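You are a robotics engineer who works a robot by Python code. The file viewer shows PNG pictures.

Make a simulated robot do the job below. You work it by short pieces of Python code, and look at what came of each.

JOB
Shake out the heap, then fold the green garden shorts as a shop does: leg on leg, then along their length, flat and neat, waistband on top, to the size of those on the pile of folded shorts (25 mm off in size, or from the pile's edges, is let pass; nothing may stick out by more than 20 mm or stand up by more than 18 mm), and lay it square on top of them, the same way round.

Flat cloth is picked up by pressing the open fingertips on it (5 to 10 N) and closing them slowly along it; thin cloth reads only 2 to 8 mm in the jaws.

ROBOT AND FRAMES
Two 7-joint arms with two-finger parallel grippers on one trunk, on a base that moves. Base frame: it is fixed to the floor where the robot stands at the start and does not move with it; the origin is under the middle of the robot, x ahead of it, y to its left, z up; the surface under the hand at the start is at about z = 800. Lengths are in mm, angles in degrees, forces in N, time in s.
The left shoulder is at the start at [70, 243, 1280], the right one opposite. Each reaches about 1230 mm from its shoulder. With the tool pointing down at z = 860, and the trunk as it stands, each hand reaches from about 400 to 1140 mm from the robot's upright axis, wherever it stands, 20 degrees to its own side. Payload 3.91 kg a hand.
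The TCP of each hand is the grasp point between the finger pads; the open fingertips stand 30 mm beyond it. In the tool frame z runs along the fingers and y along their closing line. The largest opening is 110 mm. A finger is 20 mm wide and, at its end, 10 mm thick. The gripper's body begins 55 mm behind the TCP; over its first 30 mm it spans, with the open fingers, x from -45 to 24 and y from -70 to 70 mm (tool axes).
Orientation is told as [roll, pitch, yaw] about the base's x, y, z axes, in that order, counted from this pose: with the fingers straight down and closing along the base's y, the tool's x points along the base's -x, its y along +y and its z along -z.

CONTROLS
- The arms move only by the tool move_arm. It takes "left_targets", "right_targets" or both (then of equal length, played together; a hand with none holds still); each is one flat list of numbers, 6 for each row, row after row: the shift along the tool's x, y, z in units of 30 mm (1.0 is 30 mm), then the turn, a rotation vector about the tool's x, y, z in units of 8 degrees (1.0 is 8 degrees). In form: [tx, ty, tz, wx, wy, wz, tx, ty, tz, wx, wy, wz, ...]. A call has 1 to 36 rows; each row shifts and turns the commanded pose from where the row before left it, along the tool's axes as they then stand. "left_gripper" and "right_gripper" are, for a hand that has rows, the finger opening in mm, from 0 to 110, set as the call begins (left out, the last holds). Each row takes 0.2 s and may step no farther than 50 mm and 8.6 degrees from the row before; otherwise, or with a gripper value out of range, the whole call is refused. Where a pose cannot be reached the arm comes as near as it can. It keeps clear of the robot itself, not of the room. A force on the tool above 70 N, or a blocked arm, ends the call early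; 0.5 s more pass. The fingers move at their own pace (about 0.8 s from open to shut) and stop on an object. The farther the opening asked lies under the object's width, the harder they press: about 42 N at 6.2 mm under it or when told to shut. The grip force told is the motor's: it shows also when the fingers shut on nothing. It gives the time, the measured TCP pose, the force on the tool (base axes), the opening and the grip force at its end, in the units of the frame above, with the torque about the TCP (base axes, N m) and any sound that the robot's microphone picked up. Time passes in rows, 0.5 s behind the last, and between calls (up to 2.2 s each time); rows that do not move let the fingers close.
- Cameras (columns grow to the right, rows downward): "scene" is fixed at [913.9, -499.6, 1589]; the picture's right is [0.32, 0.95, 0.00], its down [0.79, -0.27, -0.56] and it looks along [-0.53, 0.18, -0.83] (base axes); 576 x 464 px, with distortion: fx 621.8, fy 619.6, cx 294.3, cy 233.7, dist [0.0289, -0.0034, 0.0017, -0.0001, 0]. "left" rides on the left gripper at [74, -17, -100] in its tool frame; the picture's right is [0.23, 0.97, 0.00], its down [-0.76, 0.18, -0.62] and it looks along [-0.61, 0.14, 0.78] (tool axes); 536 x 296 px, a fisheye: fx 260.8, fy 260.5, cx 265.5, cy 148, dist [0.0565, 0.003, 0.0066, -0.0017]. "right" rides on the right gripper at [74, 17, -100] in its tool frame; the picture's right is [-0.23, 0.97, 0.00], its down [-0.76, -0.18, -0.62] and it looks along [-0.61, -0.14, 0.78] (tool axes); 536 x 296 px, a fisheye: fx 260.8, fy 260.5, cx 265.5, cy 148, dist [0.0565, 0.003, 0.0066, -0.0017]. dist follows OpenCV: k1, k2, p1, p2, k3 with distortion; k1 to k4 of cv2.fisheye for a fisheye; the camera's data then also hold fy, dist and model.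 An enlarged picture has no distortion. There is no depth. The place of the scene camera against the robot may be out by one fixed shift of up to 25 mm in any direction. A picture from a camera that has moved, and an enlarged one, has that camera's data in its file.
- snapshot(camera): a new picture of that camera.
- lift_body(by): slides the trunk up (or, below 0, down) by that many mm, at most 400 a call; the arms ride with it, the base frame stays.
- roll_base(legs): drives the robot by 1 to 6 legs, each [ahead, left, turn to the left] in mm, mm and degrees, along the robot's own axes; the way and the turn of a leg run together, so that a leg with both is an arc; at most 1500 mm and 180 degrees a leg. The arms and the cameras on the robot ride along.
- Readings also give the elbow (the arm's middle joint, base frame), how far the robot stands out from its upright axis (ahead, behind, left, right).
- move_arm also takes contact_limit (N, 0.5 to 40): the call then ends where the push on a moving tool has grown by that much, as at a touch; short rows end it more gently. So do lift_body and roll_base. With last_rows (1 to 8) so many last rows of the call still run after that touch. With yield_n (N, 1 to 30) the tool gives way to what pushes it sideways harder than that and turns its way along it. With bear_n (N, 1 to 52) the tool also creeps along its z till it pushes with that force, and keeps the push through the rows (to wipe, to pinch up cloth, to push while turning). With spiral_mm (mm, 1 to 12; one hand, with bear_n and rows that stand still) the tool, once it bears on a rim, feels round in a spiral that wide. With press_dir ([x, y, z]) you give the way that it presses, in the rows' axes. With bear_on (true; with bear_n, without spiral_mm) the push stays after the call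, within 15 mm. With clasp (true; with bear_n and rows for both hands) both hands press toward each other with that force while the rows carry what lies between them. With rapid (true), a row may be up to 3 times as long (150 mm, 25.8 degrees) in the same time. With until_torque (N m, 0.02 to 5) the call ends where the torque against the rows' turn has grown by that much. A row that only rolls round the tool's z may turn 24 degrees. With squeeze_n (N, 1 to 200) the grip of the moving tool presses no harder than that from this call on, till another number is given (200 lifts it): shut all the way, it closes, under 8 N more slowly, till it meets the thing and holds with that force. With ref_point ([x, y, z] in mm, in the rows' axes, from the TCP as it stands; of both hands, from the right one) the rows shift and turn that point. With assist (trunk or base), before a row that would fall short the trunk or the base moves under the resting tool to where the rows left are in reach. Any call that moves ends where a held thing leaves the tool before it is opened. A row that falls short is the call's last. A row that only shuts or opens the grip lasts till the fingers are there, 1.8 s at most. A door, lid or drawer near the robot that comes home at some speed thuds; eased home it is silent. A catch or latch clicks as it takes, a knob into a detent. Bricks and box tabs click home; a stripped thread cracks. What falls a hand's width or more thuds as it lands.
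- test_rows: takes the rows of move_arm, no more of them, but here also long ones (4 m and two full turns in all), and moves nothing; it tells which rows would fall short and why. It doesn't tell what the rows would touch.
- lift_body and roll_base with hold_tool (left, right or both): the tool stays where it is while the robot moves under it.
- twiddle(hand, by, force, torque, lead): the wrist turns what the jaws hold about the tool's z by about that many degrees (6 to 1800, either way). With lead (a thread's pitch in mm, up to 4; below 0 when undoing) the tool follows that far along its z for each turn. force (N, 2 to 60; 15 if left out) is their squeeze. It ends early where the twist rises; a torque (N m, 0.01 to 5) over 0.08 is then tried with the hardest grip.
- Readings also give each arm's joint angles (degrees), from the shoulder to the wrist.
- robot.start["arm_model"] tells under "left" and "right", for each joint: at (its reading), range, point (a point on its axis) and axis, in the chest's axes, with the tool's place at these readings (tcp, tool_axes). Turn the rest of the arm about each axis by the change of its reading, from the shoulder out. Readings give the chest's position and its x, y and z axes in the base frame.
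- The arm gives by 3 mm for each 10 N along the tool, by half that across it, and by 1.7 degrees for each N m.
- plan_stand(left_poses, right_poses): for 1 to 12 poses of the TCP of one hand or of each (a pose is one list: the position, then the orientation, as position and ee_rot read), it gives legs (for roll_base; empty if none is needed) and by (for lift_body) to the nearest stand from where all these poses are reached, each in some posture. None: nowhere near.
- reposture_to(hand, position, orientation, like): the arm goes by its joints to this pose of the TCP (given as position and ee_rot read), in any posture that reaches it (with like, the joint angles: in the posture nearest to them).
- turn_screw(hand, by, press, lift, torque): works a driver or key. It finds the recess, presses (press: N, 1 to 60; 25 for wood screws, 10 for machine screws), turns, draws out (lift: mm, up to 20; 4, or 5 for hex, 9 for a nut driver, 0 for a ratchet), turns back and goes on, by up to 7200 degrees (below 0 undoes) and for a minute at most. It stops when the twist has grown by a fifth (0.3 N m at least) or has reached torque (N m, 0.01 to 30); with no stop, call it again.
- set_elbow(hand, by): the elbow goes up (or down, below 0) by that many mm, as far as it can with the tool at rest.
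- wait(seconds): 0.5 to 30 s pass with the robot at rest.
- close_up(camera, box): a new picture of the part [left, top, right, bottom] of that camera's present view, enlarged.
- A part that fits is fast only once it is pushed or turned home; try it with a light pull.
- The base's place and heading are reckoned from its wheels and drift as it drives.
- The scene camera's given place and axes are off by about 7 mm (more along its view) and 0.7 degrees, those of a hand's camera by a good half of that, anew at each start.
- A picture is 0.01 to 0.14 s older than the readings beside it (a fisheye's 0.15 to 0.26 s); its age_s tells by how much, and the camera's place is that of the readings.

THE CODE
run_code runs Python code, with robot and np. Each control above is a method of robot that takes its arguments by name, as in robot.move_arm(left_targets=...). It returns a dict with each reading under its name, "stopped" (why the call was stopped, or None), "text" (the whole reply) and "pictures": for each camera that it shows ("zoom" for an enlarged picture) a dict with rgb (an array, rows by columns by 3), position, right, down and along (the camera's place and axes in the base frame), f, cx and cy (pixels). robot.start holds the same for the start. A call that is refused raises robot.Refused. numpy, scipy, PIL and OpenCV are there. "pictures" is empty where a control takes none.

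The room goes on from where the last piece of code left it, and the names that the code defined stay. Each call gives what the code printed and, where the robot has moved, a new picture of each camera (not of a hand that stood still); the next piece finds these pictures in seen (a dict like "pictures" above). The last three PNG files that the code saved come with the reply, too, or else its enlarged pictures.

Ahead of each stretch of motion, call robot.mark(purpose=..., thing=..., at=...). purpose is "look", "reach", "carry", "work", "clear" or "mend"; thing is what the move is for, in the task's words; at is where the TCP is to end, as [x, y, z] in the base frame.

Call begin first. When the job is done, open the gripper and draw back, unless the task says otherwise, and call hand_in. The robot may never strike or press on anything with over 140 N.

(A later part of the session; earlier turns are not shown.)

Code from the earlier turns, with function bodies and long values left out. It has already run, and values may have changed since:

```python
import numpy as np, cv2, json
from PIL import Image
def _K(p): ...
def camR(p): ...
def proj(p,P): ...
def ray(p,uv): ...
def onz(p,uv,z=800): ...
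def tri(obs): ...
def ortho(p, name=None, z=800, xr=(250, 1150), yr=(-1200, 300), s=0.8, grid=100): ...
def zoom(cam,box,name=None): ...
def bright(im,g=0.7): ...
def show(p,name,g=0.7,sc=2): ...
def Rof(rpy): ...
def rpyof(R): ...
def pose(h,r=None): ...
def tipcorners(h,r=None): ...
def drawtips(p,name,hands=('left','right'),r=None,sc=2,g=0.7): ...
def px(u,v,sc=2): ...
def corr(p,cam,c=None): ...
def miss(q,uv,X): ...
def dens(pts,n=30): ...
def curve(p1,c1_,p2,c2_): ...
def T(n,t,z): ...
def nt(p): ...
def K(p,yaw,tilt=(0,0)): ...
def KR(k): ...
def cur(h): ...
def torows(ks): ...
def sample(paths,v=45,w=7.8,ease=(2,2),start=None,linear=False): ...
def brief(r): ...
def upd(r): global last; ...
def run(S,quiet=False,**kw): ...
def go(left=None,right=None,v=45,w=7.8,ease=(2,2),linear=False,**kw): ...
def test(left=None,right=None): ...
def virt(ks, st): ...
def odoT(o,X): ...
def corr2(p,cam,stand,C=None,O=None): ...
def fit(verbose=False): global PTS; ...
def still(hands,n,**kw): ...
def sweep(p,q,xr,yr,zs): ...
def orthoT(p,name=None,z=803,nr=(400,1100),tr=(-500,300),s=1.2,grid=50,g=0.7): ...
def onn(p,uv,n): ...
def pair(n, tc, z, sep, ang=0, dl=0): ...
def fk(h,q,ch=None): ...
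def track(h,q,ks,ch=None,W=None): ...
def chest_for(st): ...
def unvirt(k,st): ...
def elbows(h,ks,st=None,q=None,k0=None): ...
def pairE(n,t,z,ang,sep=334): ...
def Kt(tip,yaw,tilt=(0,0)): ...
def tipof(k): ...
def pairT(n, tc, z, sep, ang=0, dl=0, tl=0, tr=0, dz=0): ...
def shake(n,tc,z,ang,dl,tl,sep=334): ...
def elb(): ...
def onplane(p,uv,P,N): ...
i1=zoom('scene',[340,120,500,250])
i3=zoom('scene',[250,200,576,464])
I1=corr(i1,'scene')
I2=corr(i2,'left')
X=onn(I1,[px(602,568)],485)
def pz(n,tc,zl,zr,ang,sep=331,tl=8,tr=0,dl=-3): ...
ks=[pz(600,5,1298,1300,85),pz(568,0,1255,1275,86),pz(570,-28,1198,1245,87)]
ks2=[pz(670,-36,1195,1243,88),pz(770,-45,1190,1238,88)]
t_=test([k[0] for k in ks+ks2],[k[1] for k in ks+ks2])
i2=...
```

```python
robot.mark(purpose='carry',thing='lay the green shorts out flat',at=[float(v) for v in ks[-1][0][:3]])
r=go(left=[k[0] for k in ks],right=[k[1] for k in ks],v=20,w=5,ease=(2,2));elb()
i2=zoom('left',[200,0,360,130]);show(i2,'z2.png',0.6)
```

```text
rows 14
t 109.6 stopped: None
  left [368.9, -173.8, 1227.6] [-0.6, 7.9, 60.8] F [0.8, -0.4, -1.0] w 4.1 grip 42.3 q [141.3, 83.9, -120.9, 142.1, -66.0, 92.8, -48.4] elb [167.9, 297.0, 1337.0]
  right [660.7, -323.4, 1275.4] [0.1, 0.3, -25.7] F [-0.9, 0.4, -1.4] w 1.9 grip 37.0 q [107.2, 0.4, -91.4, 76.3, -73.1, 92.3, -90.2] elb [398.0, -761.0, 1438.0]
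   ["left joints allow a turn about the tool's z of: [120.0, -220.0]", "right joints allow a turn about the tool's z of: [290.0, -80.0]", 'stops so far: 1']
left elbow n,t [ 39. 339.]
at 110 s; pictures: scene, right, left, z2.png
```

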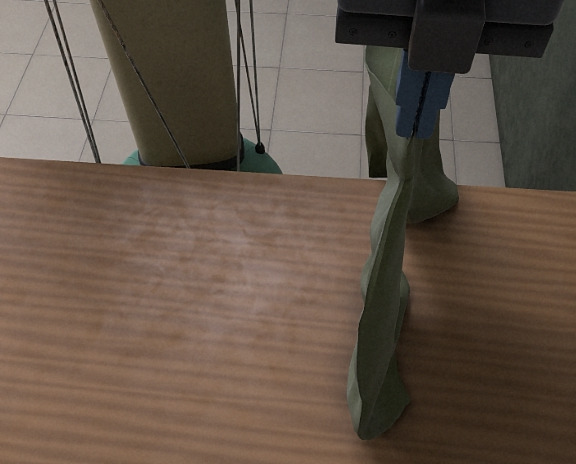

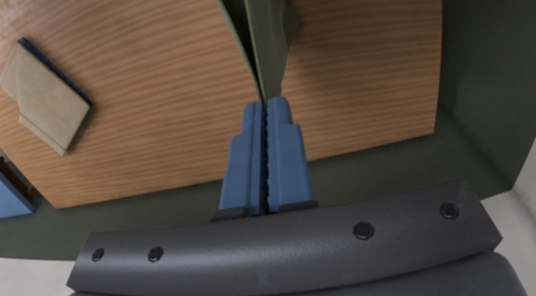

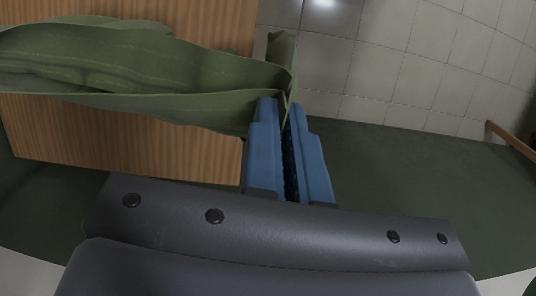

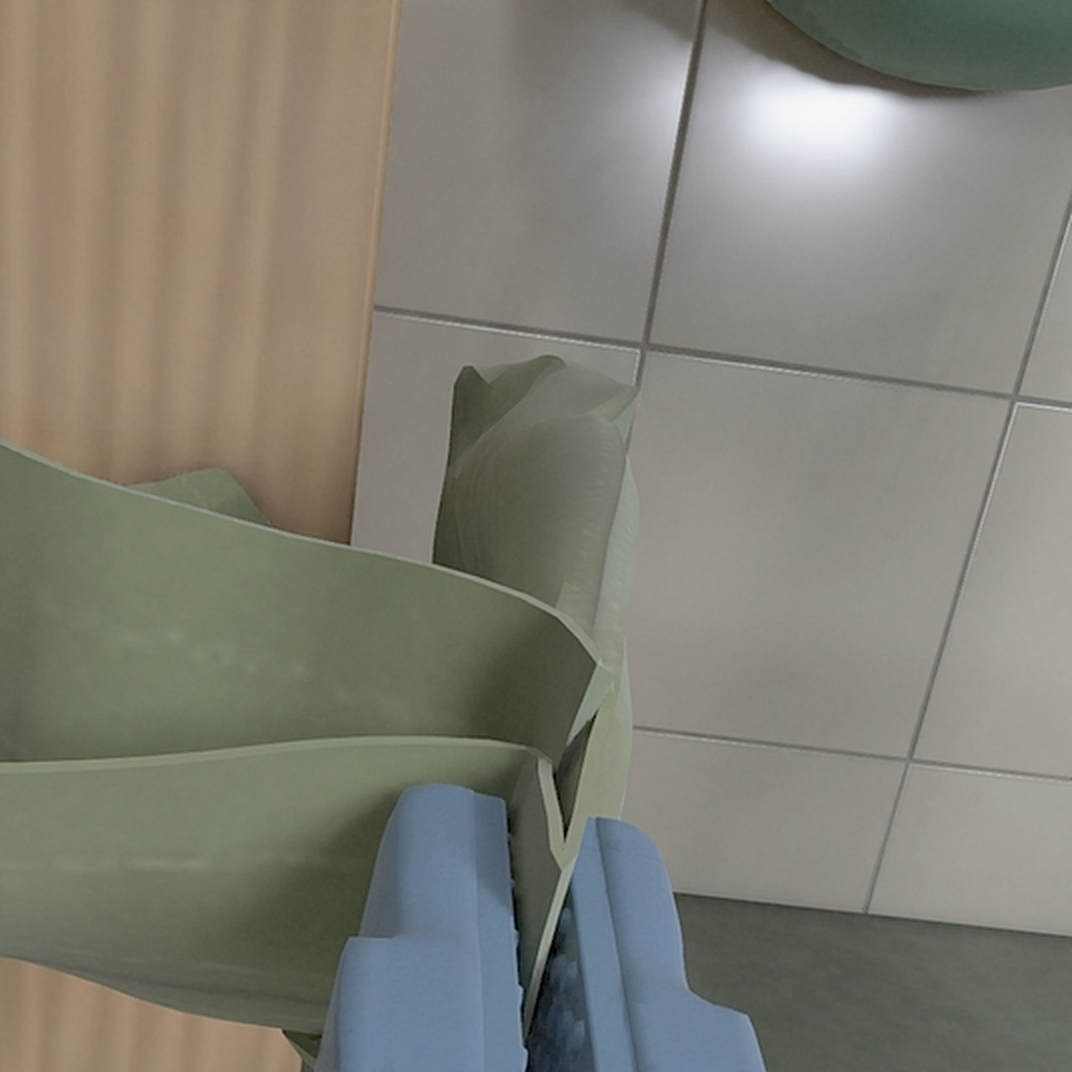

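```python
ks2=[pz(600,-50,1170,1220,88),pz(690,-65,1160,1208,88),pz(765,-80,1155,1198,88)]
robot.mark(purpose='carry',thing='lay the green shorts out flat',at=[float(v) for v in ks2[-1][0][:3]])
r=go(left=[k[0] for k in ks2],right=[k[1] for k in ks2],v=20,w=5,ease=(2,2));elb()
i2=zoom('left',[200,0,380,140]);show(i2,'z2.png',0.6)
```

```text
rows 13
t 113.3 stopped: None
  left [526.7, -298.5, 1184.5] [-0.5, 7.9, 62.3] F [0.7, -0.3, -0.8] w 4.1 grip 41.7 q [127.9, 59.7, -122.2, 124.8, -69.2, 75.3, -48.0] elb [325.0, 178.0, 1448.0]
  right [821.7, -442.2, 1227.8] [0.1, -0.1, -25.3] F [-1.1, 0.4, -1.5] w 1.9 grip 37.4 q [102.1, -0.8, -94.4, 53.5, -78.0, 92.9, -112.6] elb [412.0, -752.0, 1390.0]
   ["left joints allow a turn about the tool's z of: [120.0, -230.0]", "right joints allow a turn about the tool's z of: [290.0, -50.0]", 'stops so far: 1']
left elbow n,t [230. 291.]
at 114 s; pictures: scene, right, left, z2.png
```

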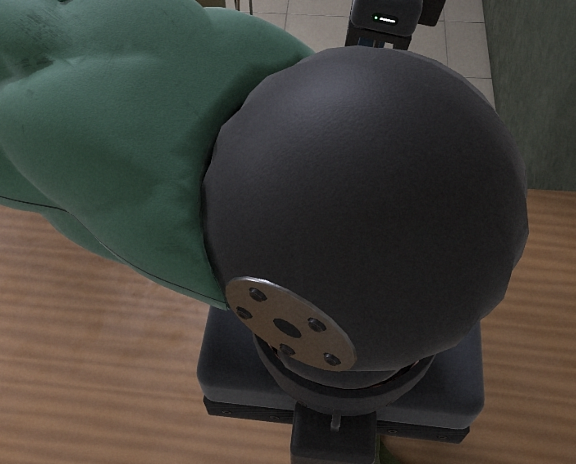

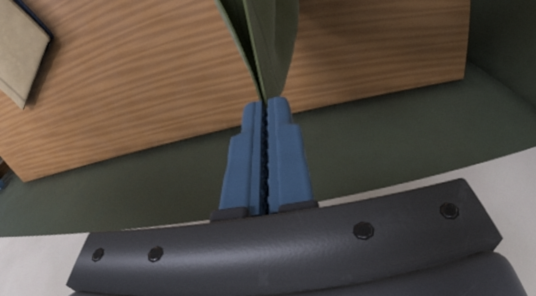

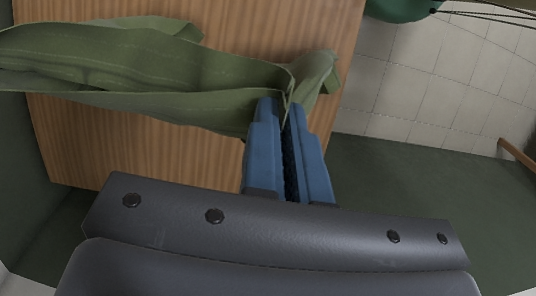

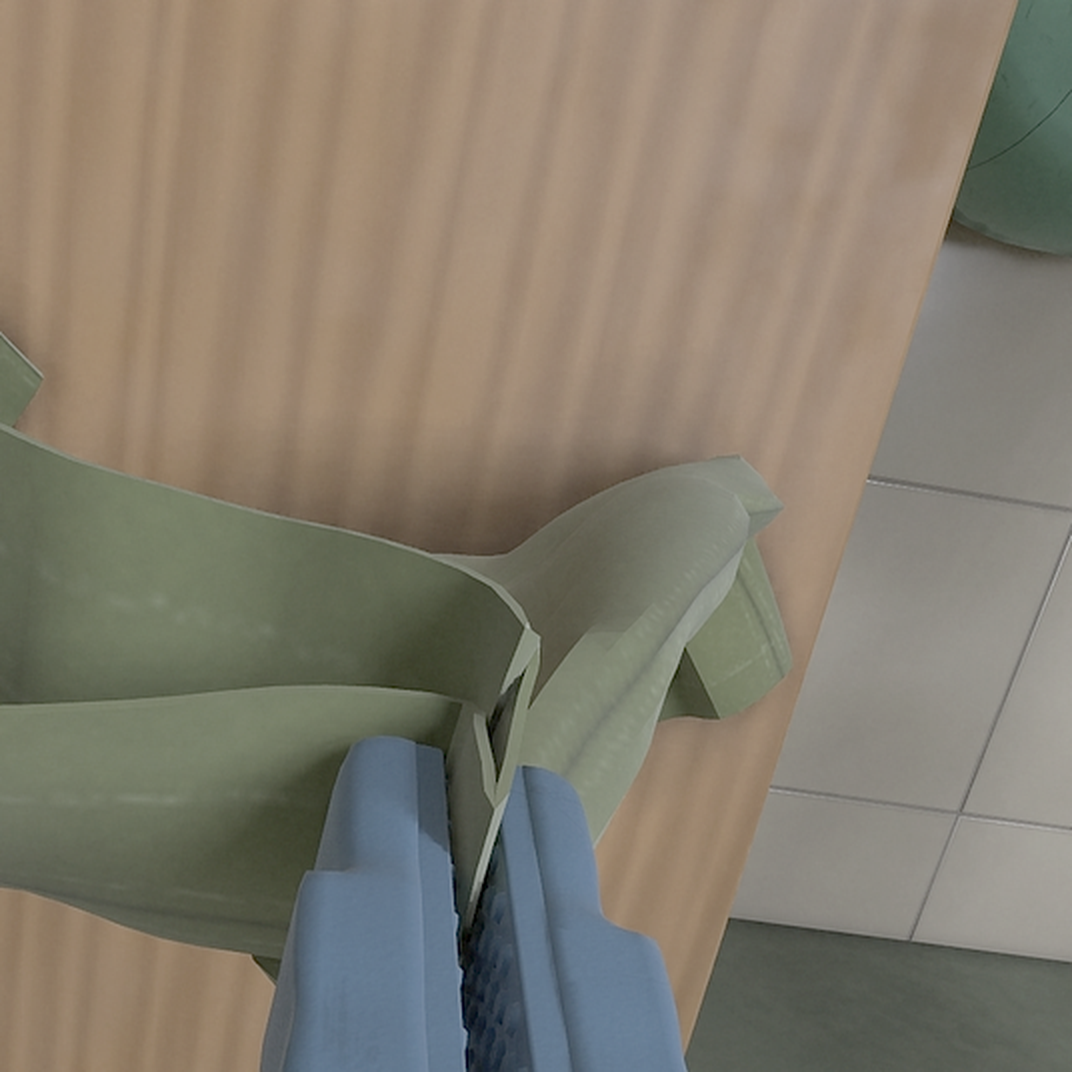

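```python
j1=zoom('left',[60,0,240,60]);show(j1,'z1.png',0.6)
j2=zoom('right',[170,0,350,10]);show(j2,'z2.png',0.6)
print(nt(onz(corr(j1,'left'),[px(536,536)],803)))
print(nt(onz(corr(i2,'left'),[px(42,378),px(790,672),px(718,716)],803)).round())
```

```text
[[854.50852833 -84.08042563]]
[[714. -67.]
 [439.  -6.]
 [461.  14.]]
at 114 s; pictures: z1.png, z2.png
```

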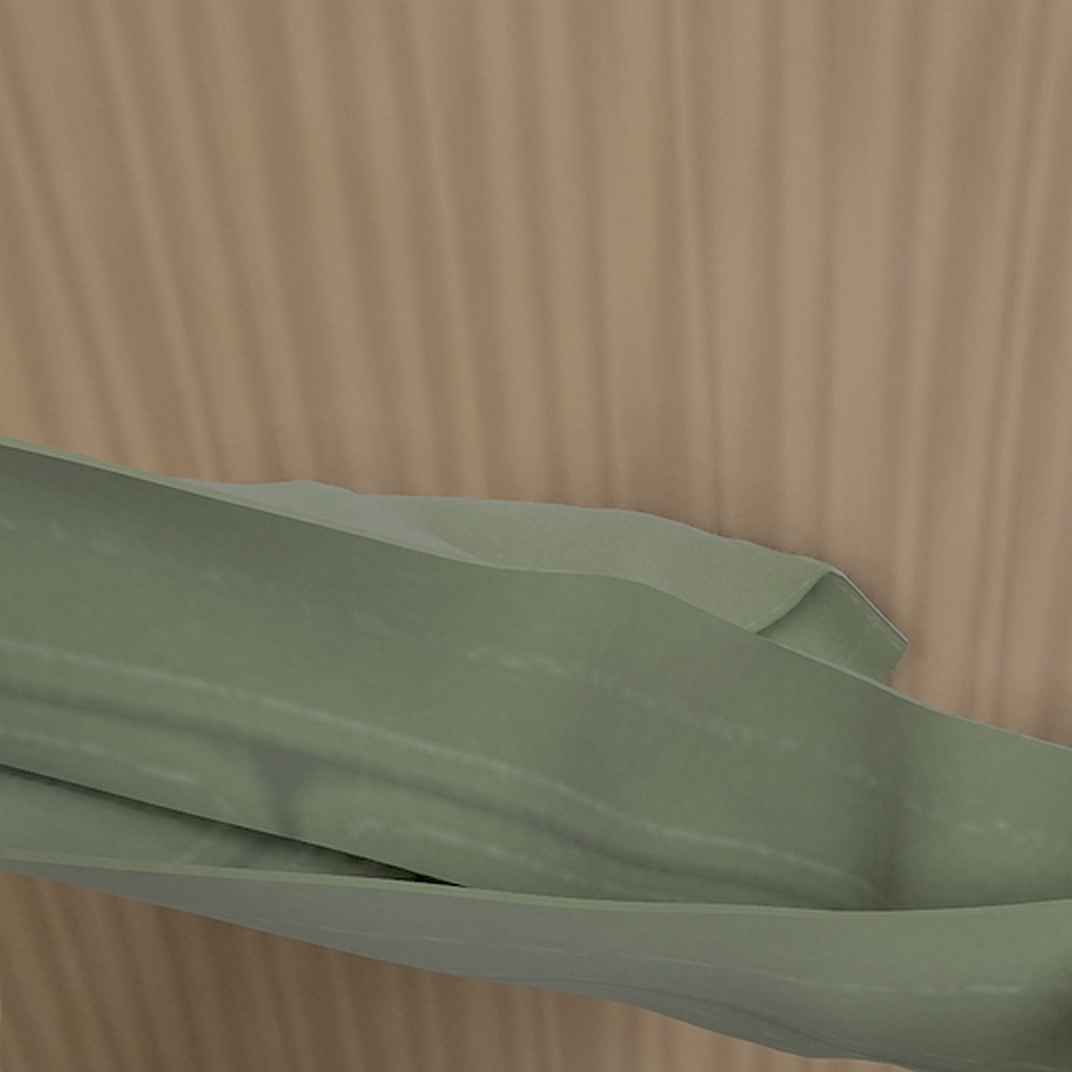

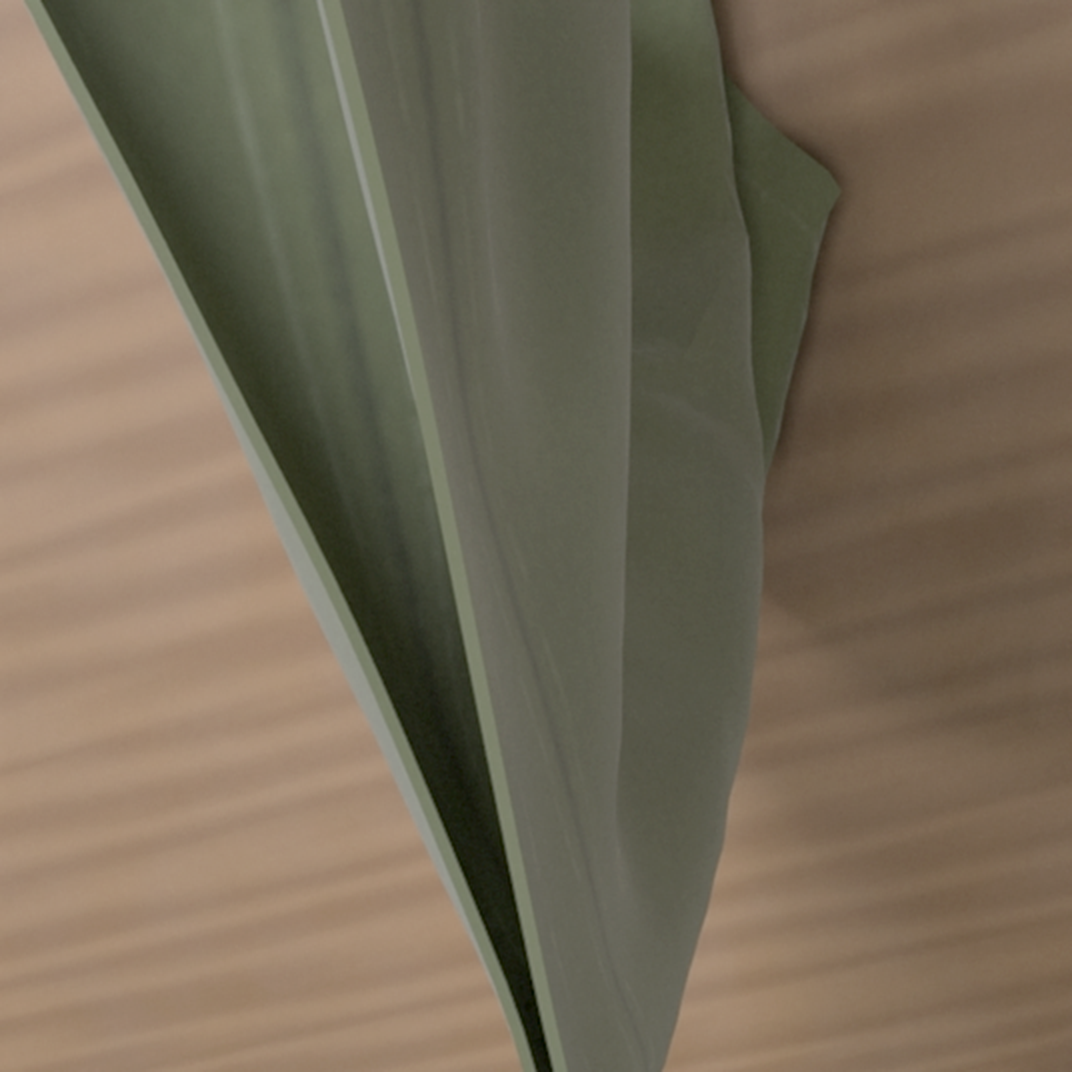

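```python
ks3=[pz(768,-200,1105,1120,88,tl=6,tr=-10),pz(765,-340,1005,1008,88,tl=3,tr=-22),pz(762,-440,900,900,88,tl=0,tr=-32)]
ks4=[pz(762,-500,812,814,88,tl=0,tr=-40)]
t_=test([k[0] for k in ks3+ks4],[k[1] for k in ks3+ks4])
if 'every row' in t_['text']:
    robot.mark(purpose='carry',thing='lay the green shorts out flat',at=[float(v) for v in ks4[-1][0][:3]])
    r=go(left=[k[0] for k in ks3],right=[k[1] for k in ks3],v=28,w=5,ease=(2,2));elb()
    orthoT(corr(seen['scene'] if 0 else r['pictures']['scene'],'scene'),'z1.png',nr=(400,1000),tr=(-560,200),s=1.4)
```

```text
every row is in reach
rows 20
t 119.2 stopped: None
  left [379.6, -631.7, 929.0] [0.3, 0.1, 62.0] F [1.1, -0.1, -0.7] w 3.8 grip 41.9 q [106.5, 11.7, -124.9, 119.9, -91.1, 55.0, -2.3] elb [512.0, -242.0, 1412.0]
  right [672.9, -786.4, 925.3] [31.8, -0.2, -24.7] F [-0.7, 0.3, -0.5] w 1.9 grip 37.3 q [77.0, 45.6, -90.9, 91.4, -80.5, 53.2, -128.7] elb [195.0, -1121.0, 1189.0]
   ["left joints allow a turn about the tool's z of: [160.0, -170.0]", "right joints allow a turn about the tool's z of: [330.0, -40.0]", 'stops so far: 1']
left elbow n,t [566. -23.]
Traceback (most recent call last):
  File "code61", line 8, in <module>
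    orthoT(corr(seen['scene'] if 0 else r['pictures']['scene'],'scene'),'z1.png',nr=(400,1000),tr=(-560,200),s=1.4)
                                        ~~~~~~~~~~~~~^^^^^^^^^
KeyError: 'scene'
at 119 s; pictures: scene, right, left
```

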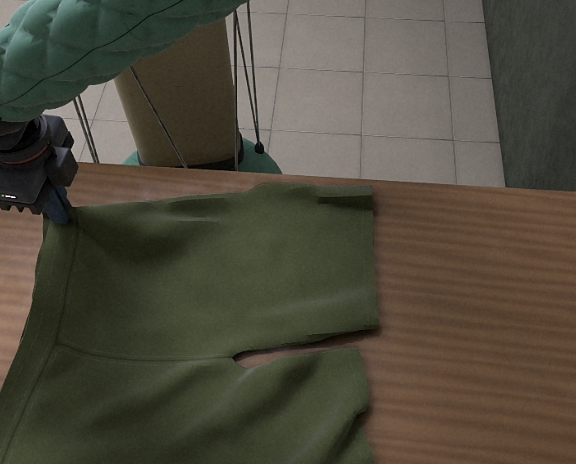

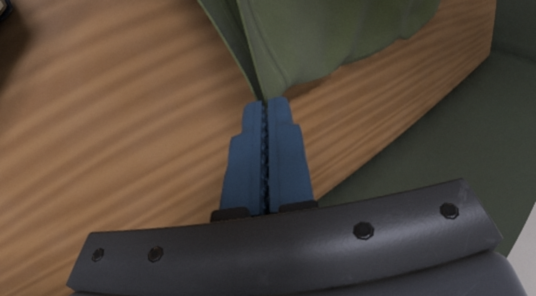

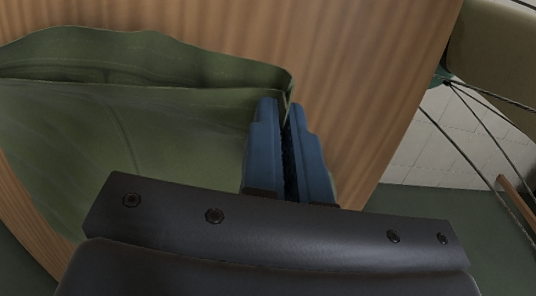

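```python
k1=zoom('scene',[0,170,440,464]);show(k1,'z2.png',0.6)
k2=zoom('right',[270,0,460,90]);show(k2,'z3.png',0.6)
orthoT(corr(k1,'scene'),'z1.png',nr=(400,1000),tr=(-560,100),s=1.6);
```

```text
at 119 s; pictures: z2.png, z3.png, z1.png
```

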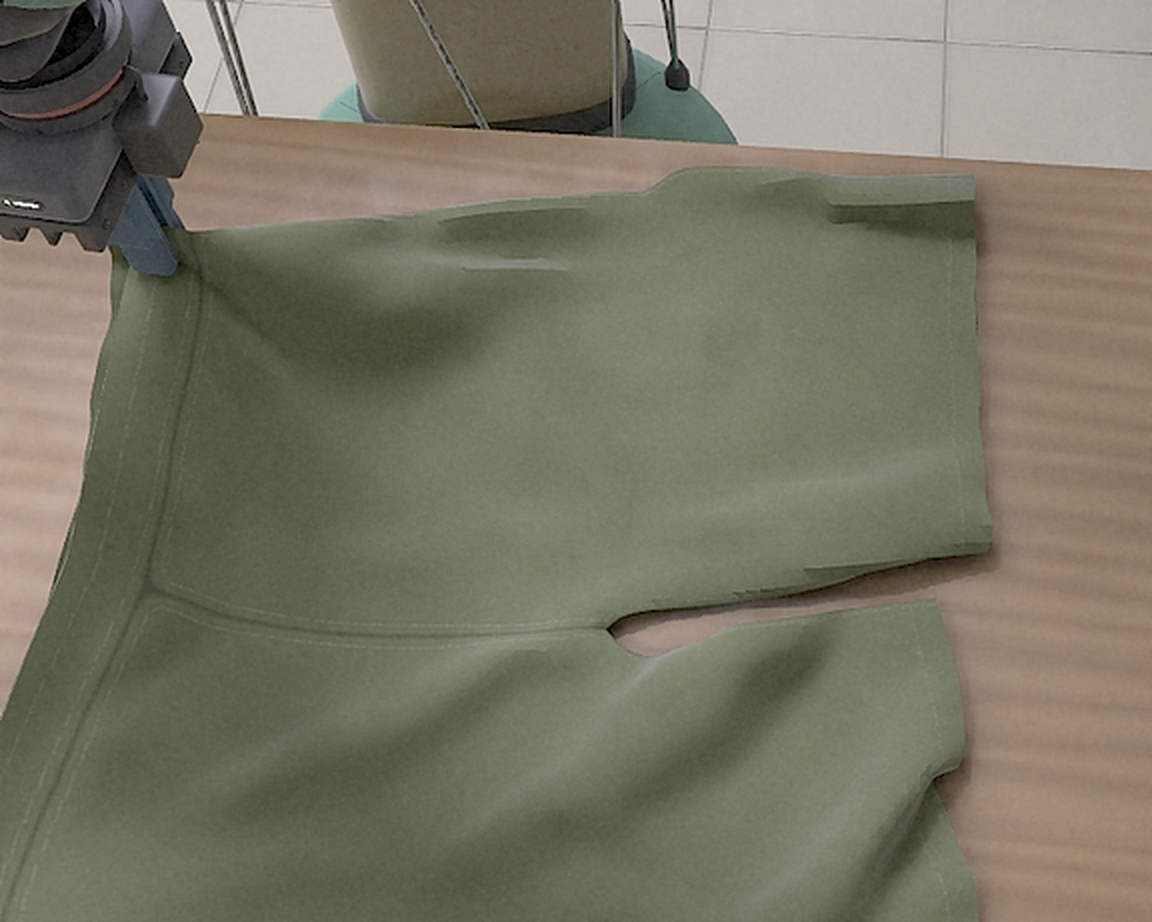

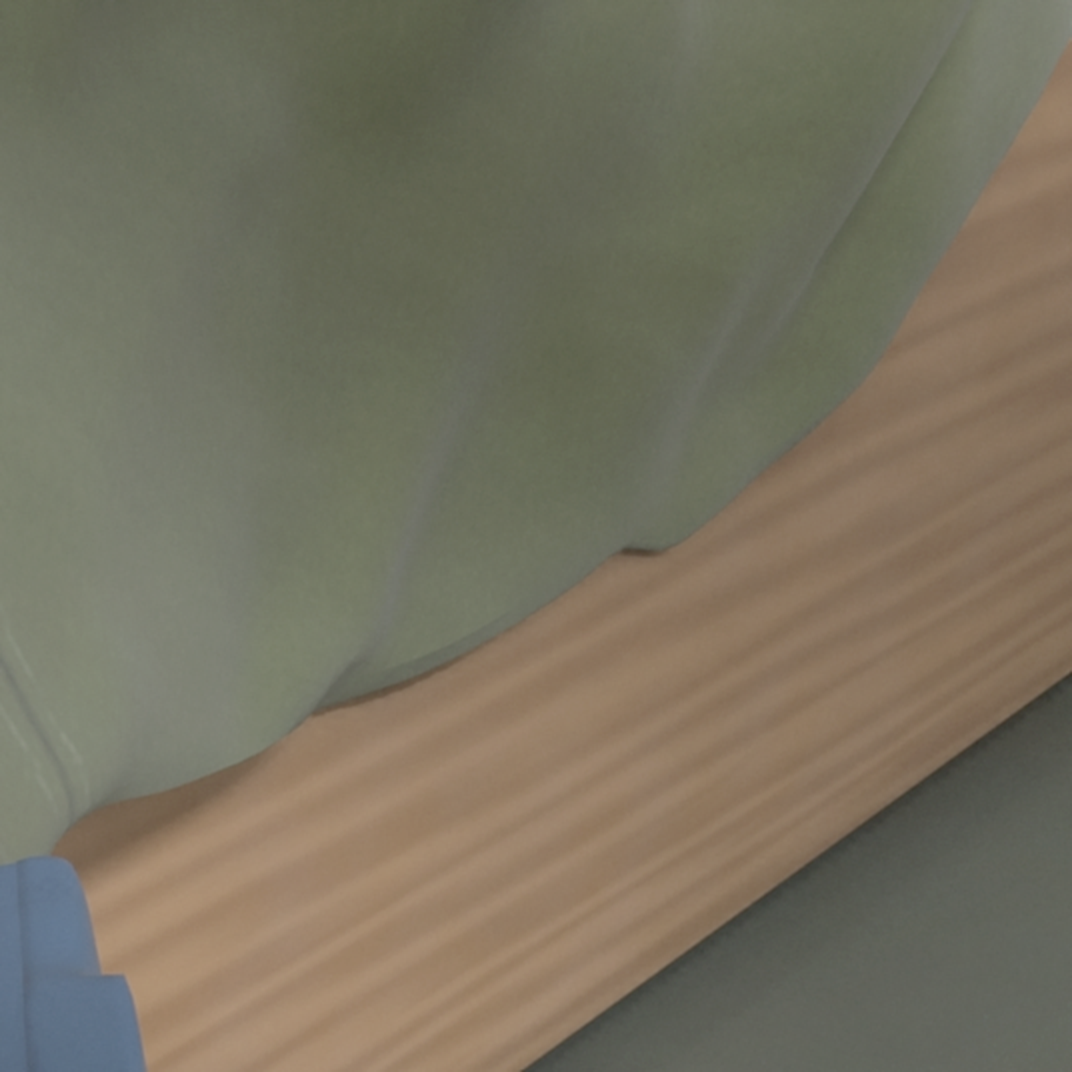

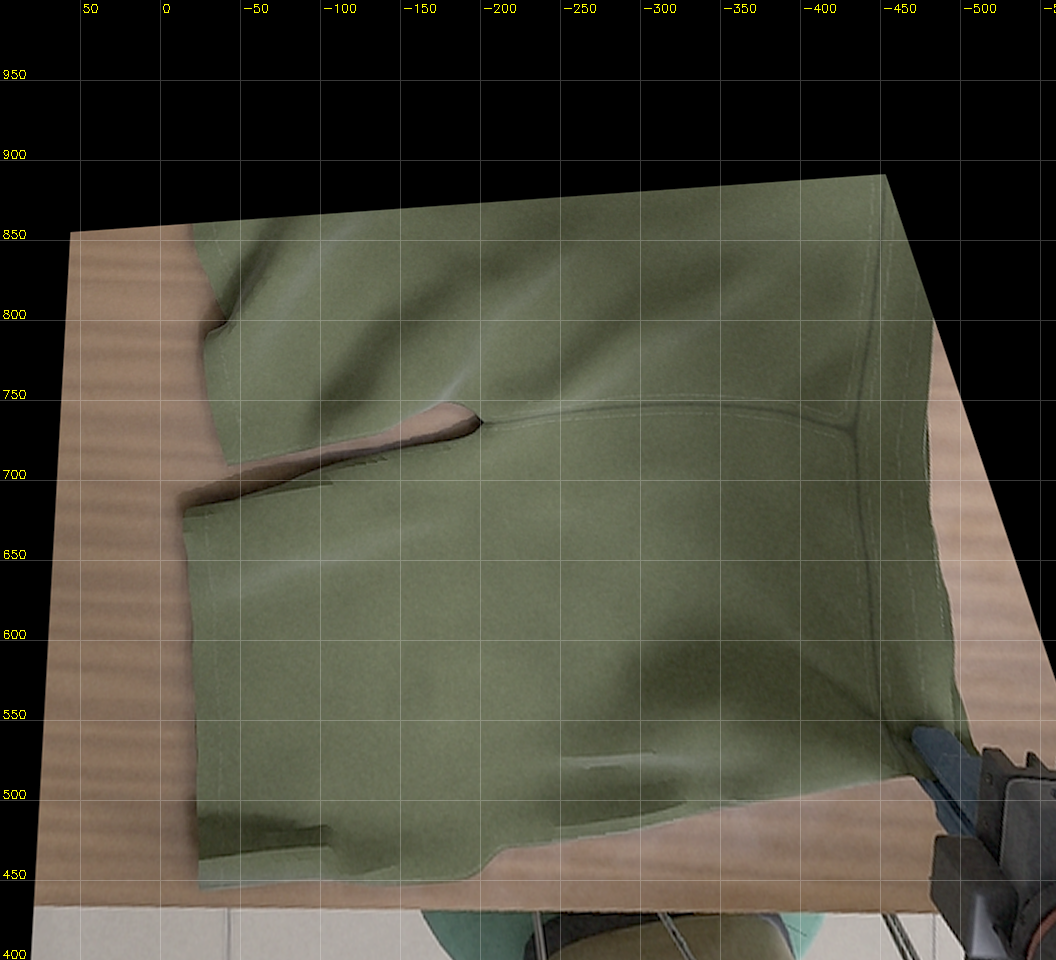

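```python
ks4=[pz(762,-475,850,852,90,tl=0,tr=-38),pz(762,-492,808,813,91,tl=0,tr=-42)]
robot.mark(purpose='carry',thing='lay the green shorts out flat',at=[float(v) for v in ks4[-1][0][:3]])
r=go(left=[k[0] for k in ks4],right=[k[1] for k in ks4],v=22,w=5,ease=(1,2));elb()
k1=zoom('scene',[0,170,440,464]);orthoT(corr(k1,'scene'),'z1.png',nr=(400,1000),tr=(-560,100),s=1.6);
```

```text
rows 7
t 121.2 stopped: None
  left [355.4, -688.0, 838.1] [0.1, -0.4, 64.8] F [0.7, 0.6, 0.4] w 3.8 grip 41.9 q [98.3, 3.2, -127.2, 112.2, -97.0, 53.4, 5.6] elb [514.0, -323.0, 1338.0]
  right [654.3, -830.7, 834.6] [42.6, 0.3, -22.4] F [0.0, 0.2, 0.2] w 1.9 grip 37.0 q [64.6, 48.1, -84.3, 85.7, -69.3, 47.2, -149.7] elb [151.0, -1128.0, 1119.0]
   ["left joints allow a turn about the tool's z of: [170.0, -170.0]", "right joints allow a turn about the tool's z of: [360.0, -20.0]", 'stops so far: 1']
left elbow n,t [599. -96.]
at 121 s; pictures: scene, right, left, z1.png
```

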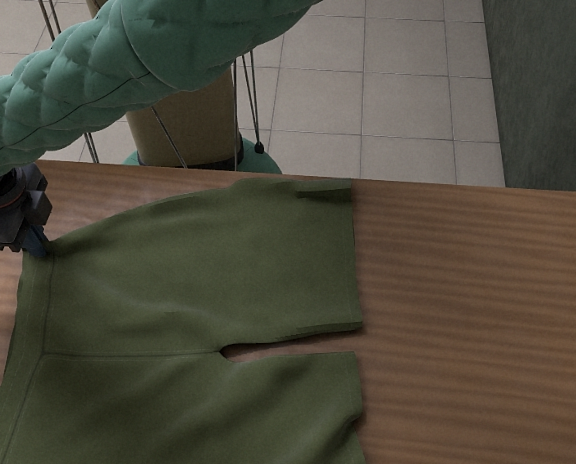

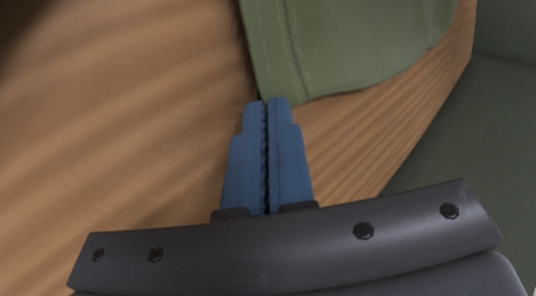

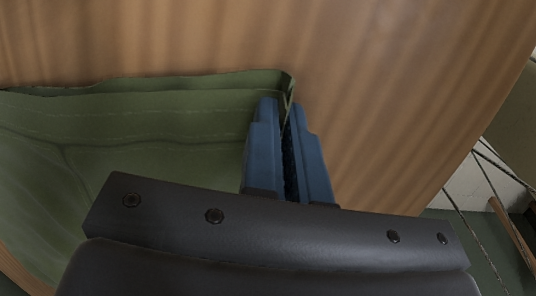

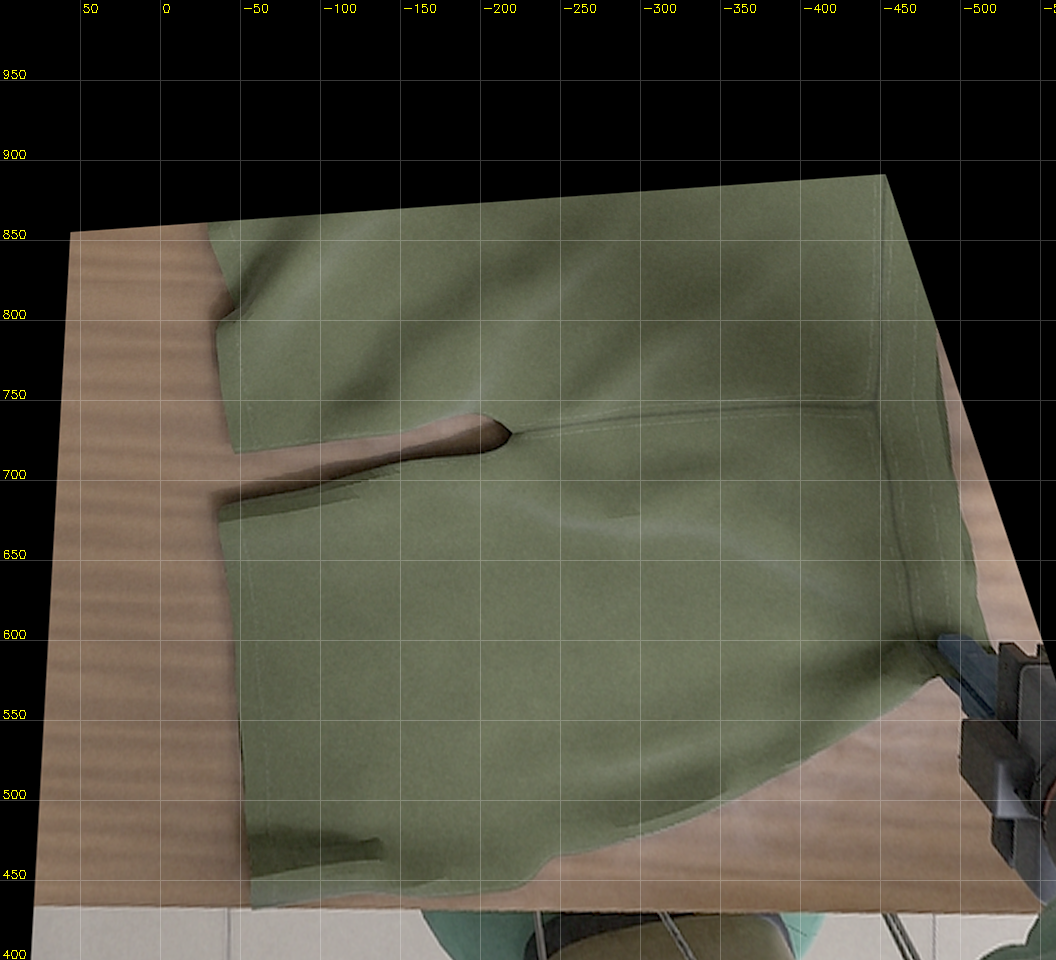

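```python
robot.mark(purpose='clear',thing='green shorts, spread out',at=[float(v) for v in cur('left')[:3]+[0,0,45]])
kl,kr=cur('left'),cur('right')
S=sample({'left':[K(kl[:3]+[0,0,45],kl[5])],'right':[np.r_[kr[:3]-KR(kr)[:,2]*25+[0,0,20],kr[3:]]]},v=22,ease=(1,0))
S={h:np.vstack([v[:1],v[:1],v]) for h,v in S.items()}
Lp=[K(T(720,-350,990),67),K(T(985,-90,1010),67)];Rp=[K(T(925,-520,940),-60,kr[3:5]*0.4),K(T(925,-470,990),-113)]
S2=sample({'left':Lp,'right':Rp},v=45,ease=(1,2),start={h:S[h][-1] for h in S})
S={h:np.vstack([S[h],S2[h][1:]]) for h in S}
t_=robot.test_rows(**{h+'_targets':torows(S[h]) for h in S});print(t_['text'],elbows('left',Lp))
if 'every row' in t_['text']:
    r=run({h:S[h][:5] for h in S},left_gripper=24,right_gripper=20,quiet=True)
    robot.mark(purpose='reach',thing='far waist and hem corners of the green shorts',at=[float(v) for v in Lp[-1][:3]])
    r=go(left=Lp,right=Rp,v=45,ease=(1,2),left_gripper=36,right_gripper=36);elb()
```

```text
every row is in reach [(46, 1425), (93, 1350)]
rows 16
t 126.5 stopped: None
  left [871.9, -465.7, 1007.9] [0.1, 0.1, 67.0] F [0.0, 0.0, -0.2] w 35.9 grip 0.1 q [100.7, 24.4, -119.5, 66.8, -70.5, 71.0, -64.2] elb [517.0, -126.0, 1356.0]
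  right [668.0, -793.2, 989.6] [0.1, -0.2, -112.9] F [-0.6, -0.6, -0.2] w 35.9 grip 0.0 q [92.5, 38.2, -103.2, 91.3, -89.0, 78.0, -26.4] elb [258.0, -1078.0, 1291.0]
   ["left joints allow a turn about the tool's z of: [100.0, -240.0]", "right joints allow a turn about the tool's z of: [200.0, -140.0]", 'stops so far: 1']
left elbow n,t [525.  86.]
at 127 s; pictures: scene, right, left
```

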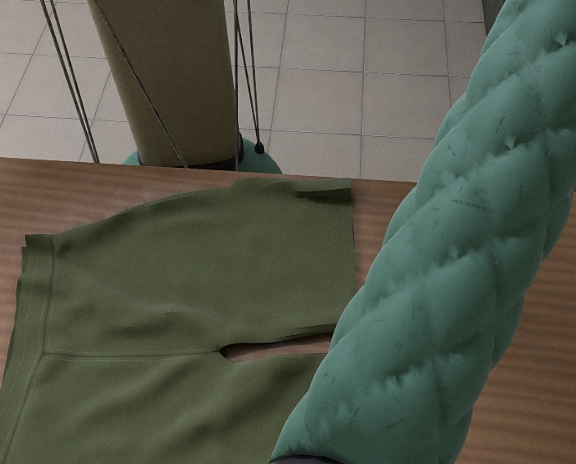

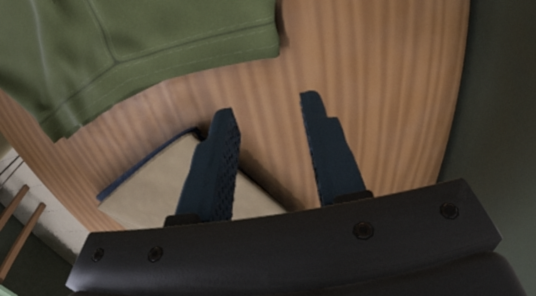

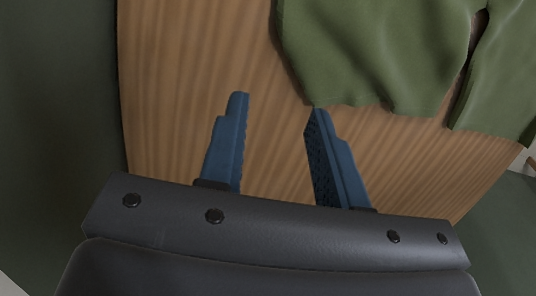

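```python
P3=dict(seen)
m1=zoom('left',[240,0,500,120]);show(m1,'z2.png',0.6)
m2=zoom('right',[120,0,340,60]);show(m2,'z3.png',0.6)
m3=zoom('scene',[0,170,400,464])
kw=dict(z=804,nr=(400,1080),tr=(-560,60),s=1.6,grid=50)
a=orthoT(corr(m3,'scene'),**kw);b=orthoT(corr(m1,'left'),**kw);c_=orthoT(corr(m2,'right'),**kw)
im=a.copy();i0=int((1080-740)*1.6);j0=int((60+280)*1.6)
im[:i0,:j0]=b[:i0,:j0];i1_=int((1080-860)*1.6);im[:i1_,j0:]=c_[:i1_,j0:]
Image.fromarray(im).save('z1.png')
```

```text
at 127 s; pictures: z2.png, z3.png, z1.png
```

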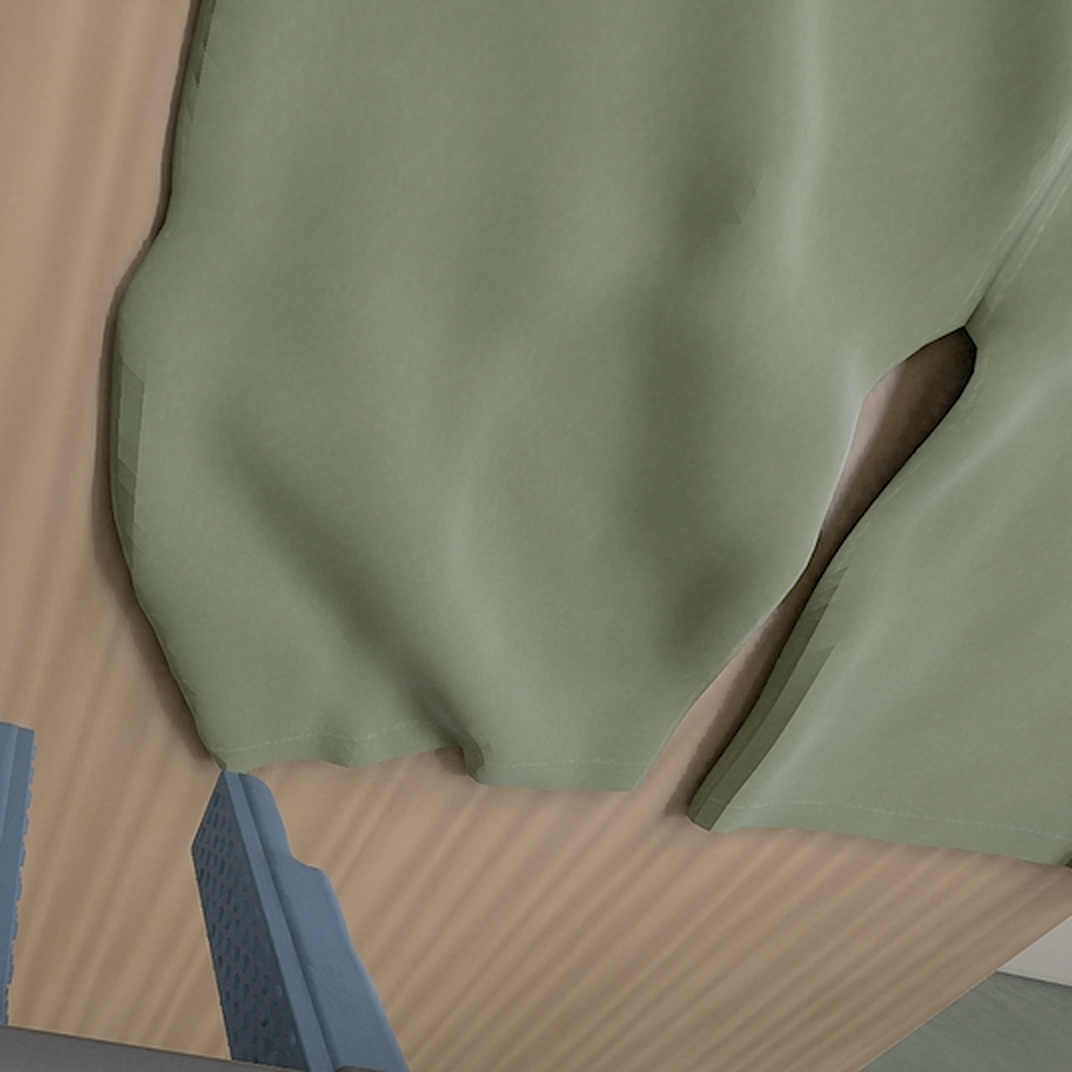

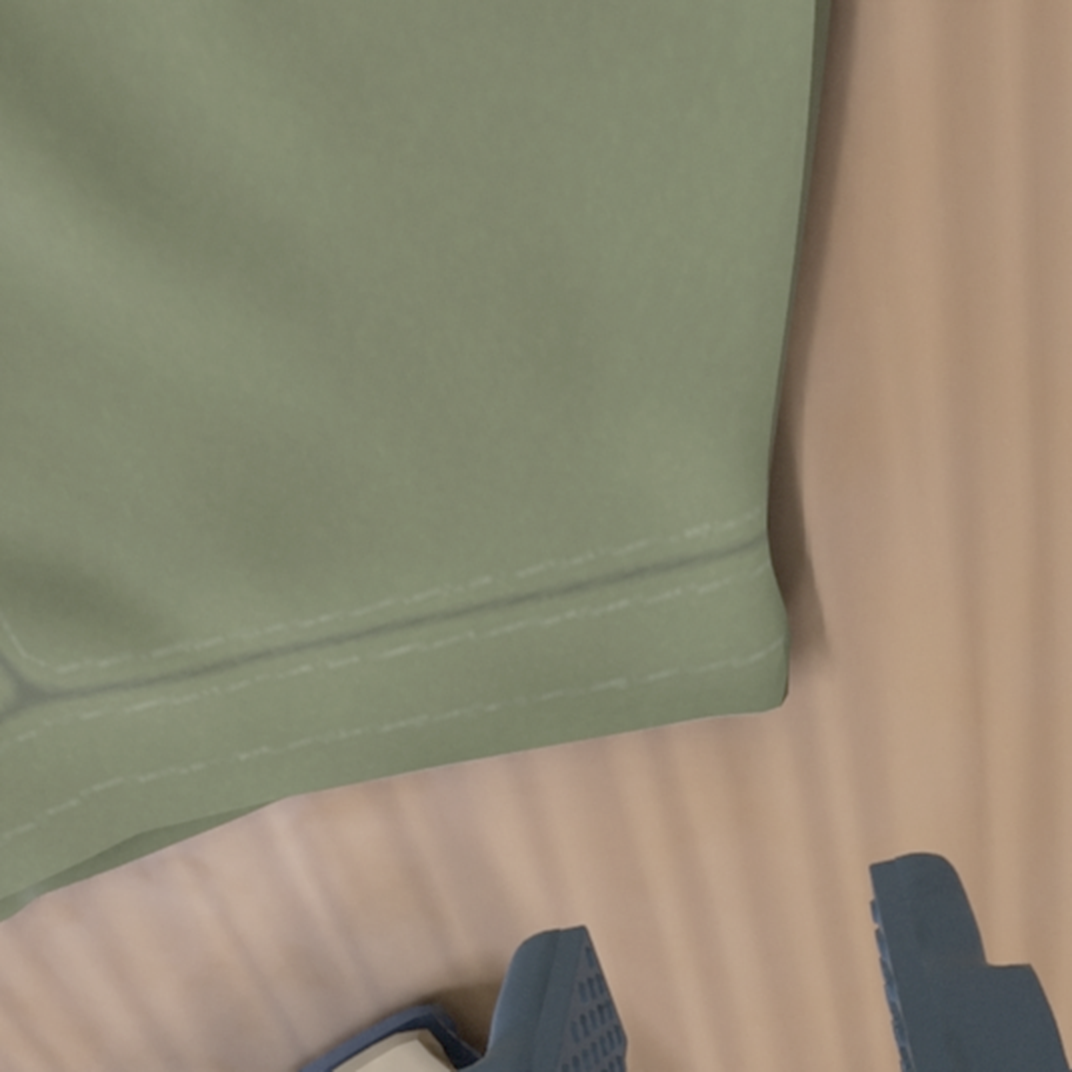

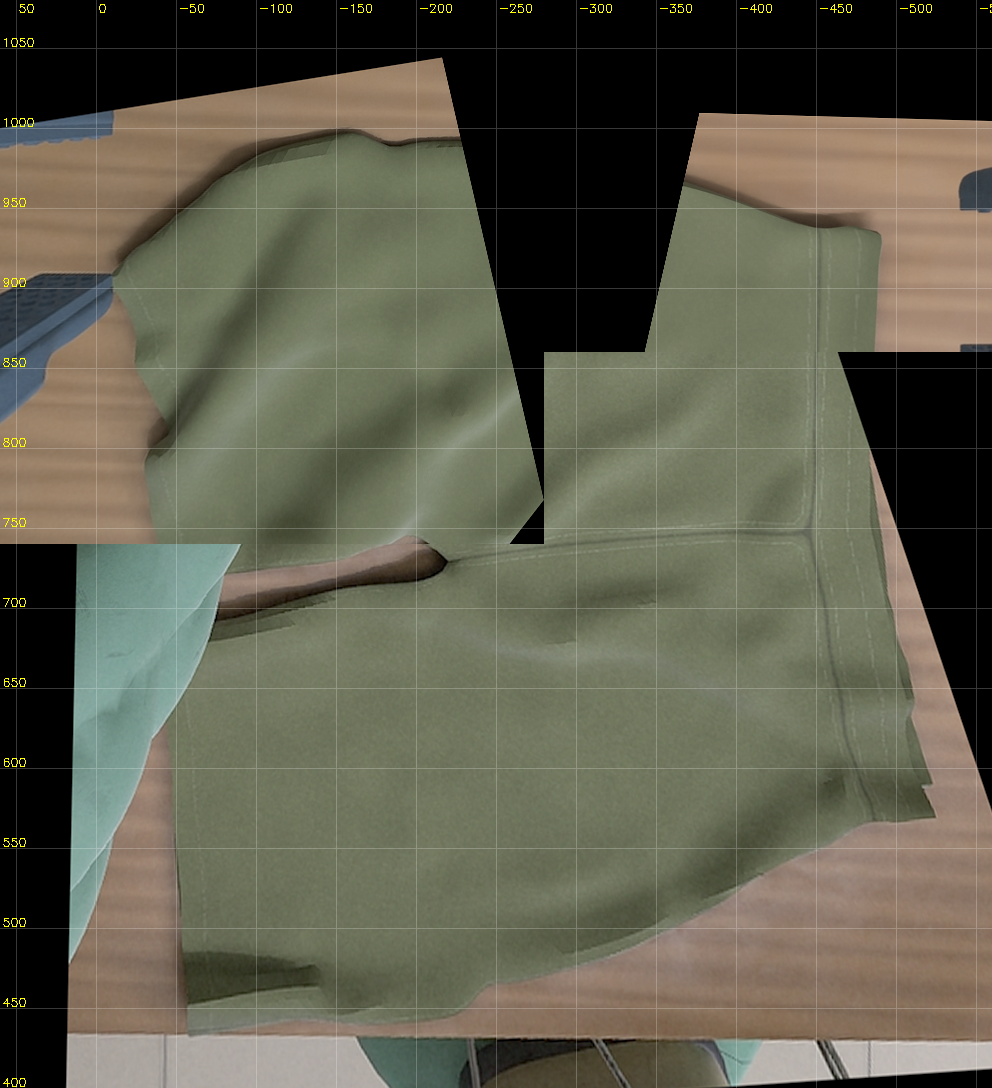

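```python
M1=corr(m1,'left')
print(nt(onz(M1,[px(222,768),px(290,762),px(345,767),px(135,590)],806)).round(1))
Lp=[K(T(900,-40,900),5),K(T(884,-29,862),-10),K(T(884,-29,838),-10)]
robot.mark(purpose='mend',thing='tucked-under hem corner of the green shorts',at=[float(v) for v in Lp[-1][:3]])
r=go(left=Lp,v=35,ease=(1,3),left_gripper=28)
r=still(['left'],4,bear_n=7);elb()
n1=zoom('left',[170,20,380,200]);show(n1,'z1.png',0.6)
```

```text
[[909.8 -11.7]
 [881.1 -21.5]
 [855.9 -24.7]
 [969.  -78.1]]
rows 13
t 130.1 stopped: None
  left [802.4, -372.5, 837.8] [0.1, 0.1, -9.9] F [0.4, 0.0, 0.0] w 27.8 grip 0.1 q [91.7, 34.3, -120.3, 78.4, -82.5, 61.3, -135.9] elb [500.0, -36.0, 1272.0]
  right [668.5, -792.7, 989.4] [0.1, -0.2, -112.9] F [-0.2, -0.1, -0.1] w 35.9 grip 0.1 q [92.6, 38.2, -103.1, 91.2, -88.9, 78.2, -26.5] elb [258.0, -1078.0, 1289.0]
   ["left joints allow a turn about the tool's z of: [30.0, -310.0]", 'stops so far: 1']
t 131.1 stopped: None
  left [802.7, -373.2, 832.8] [-0.1, 0.1, -9.8] F [-0.4, 1.1, 5.9] w 27.8 grip 0.1 q [91.1, 34.1, -120.2, 77.8, -82.4, 61.0, -136.2] elb [501.0, -38.0, 1267.0]
  right [667.8, -792.6, 989.9] [0.1, -0.2, -112.9] F [-0.3, -0.2, 0.1] w 35.9 grip 0.1 q [92.6, 38.2, -103.1, 91.1, -88.9, 78.2, -26.6] elb [259.0, -1078.0, 1288.0]
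   ["left joints allow a turn about the tool's z of: [30.0, -310.0]", 'stops so far: 1']
left elbow n,t [476. 161.]
at 131 s; pictures: scene, left, z1.png
```

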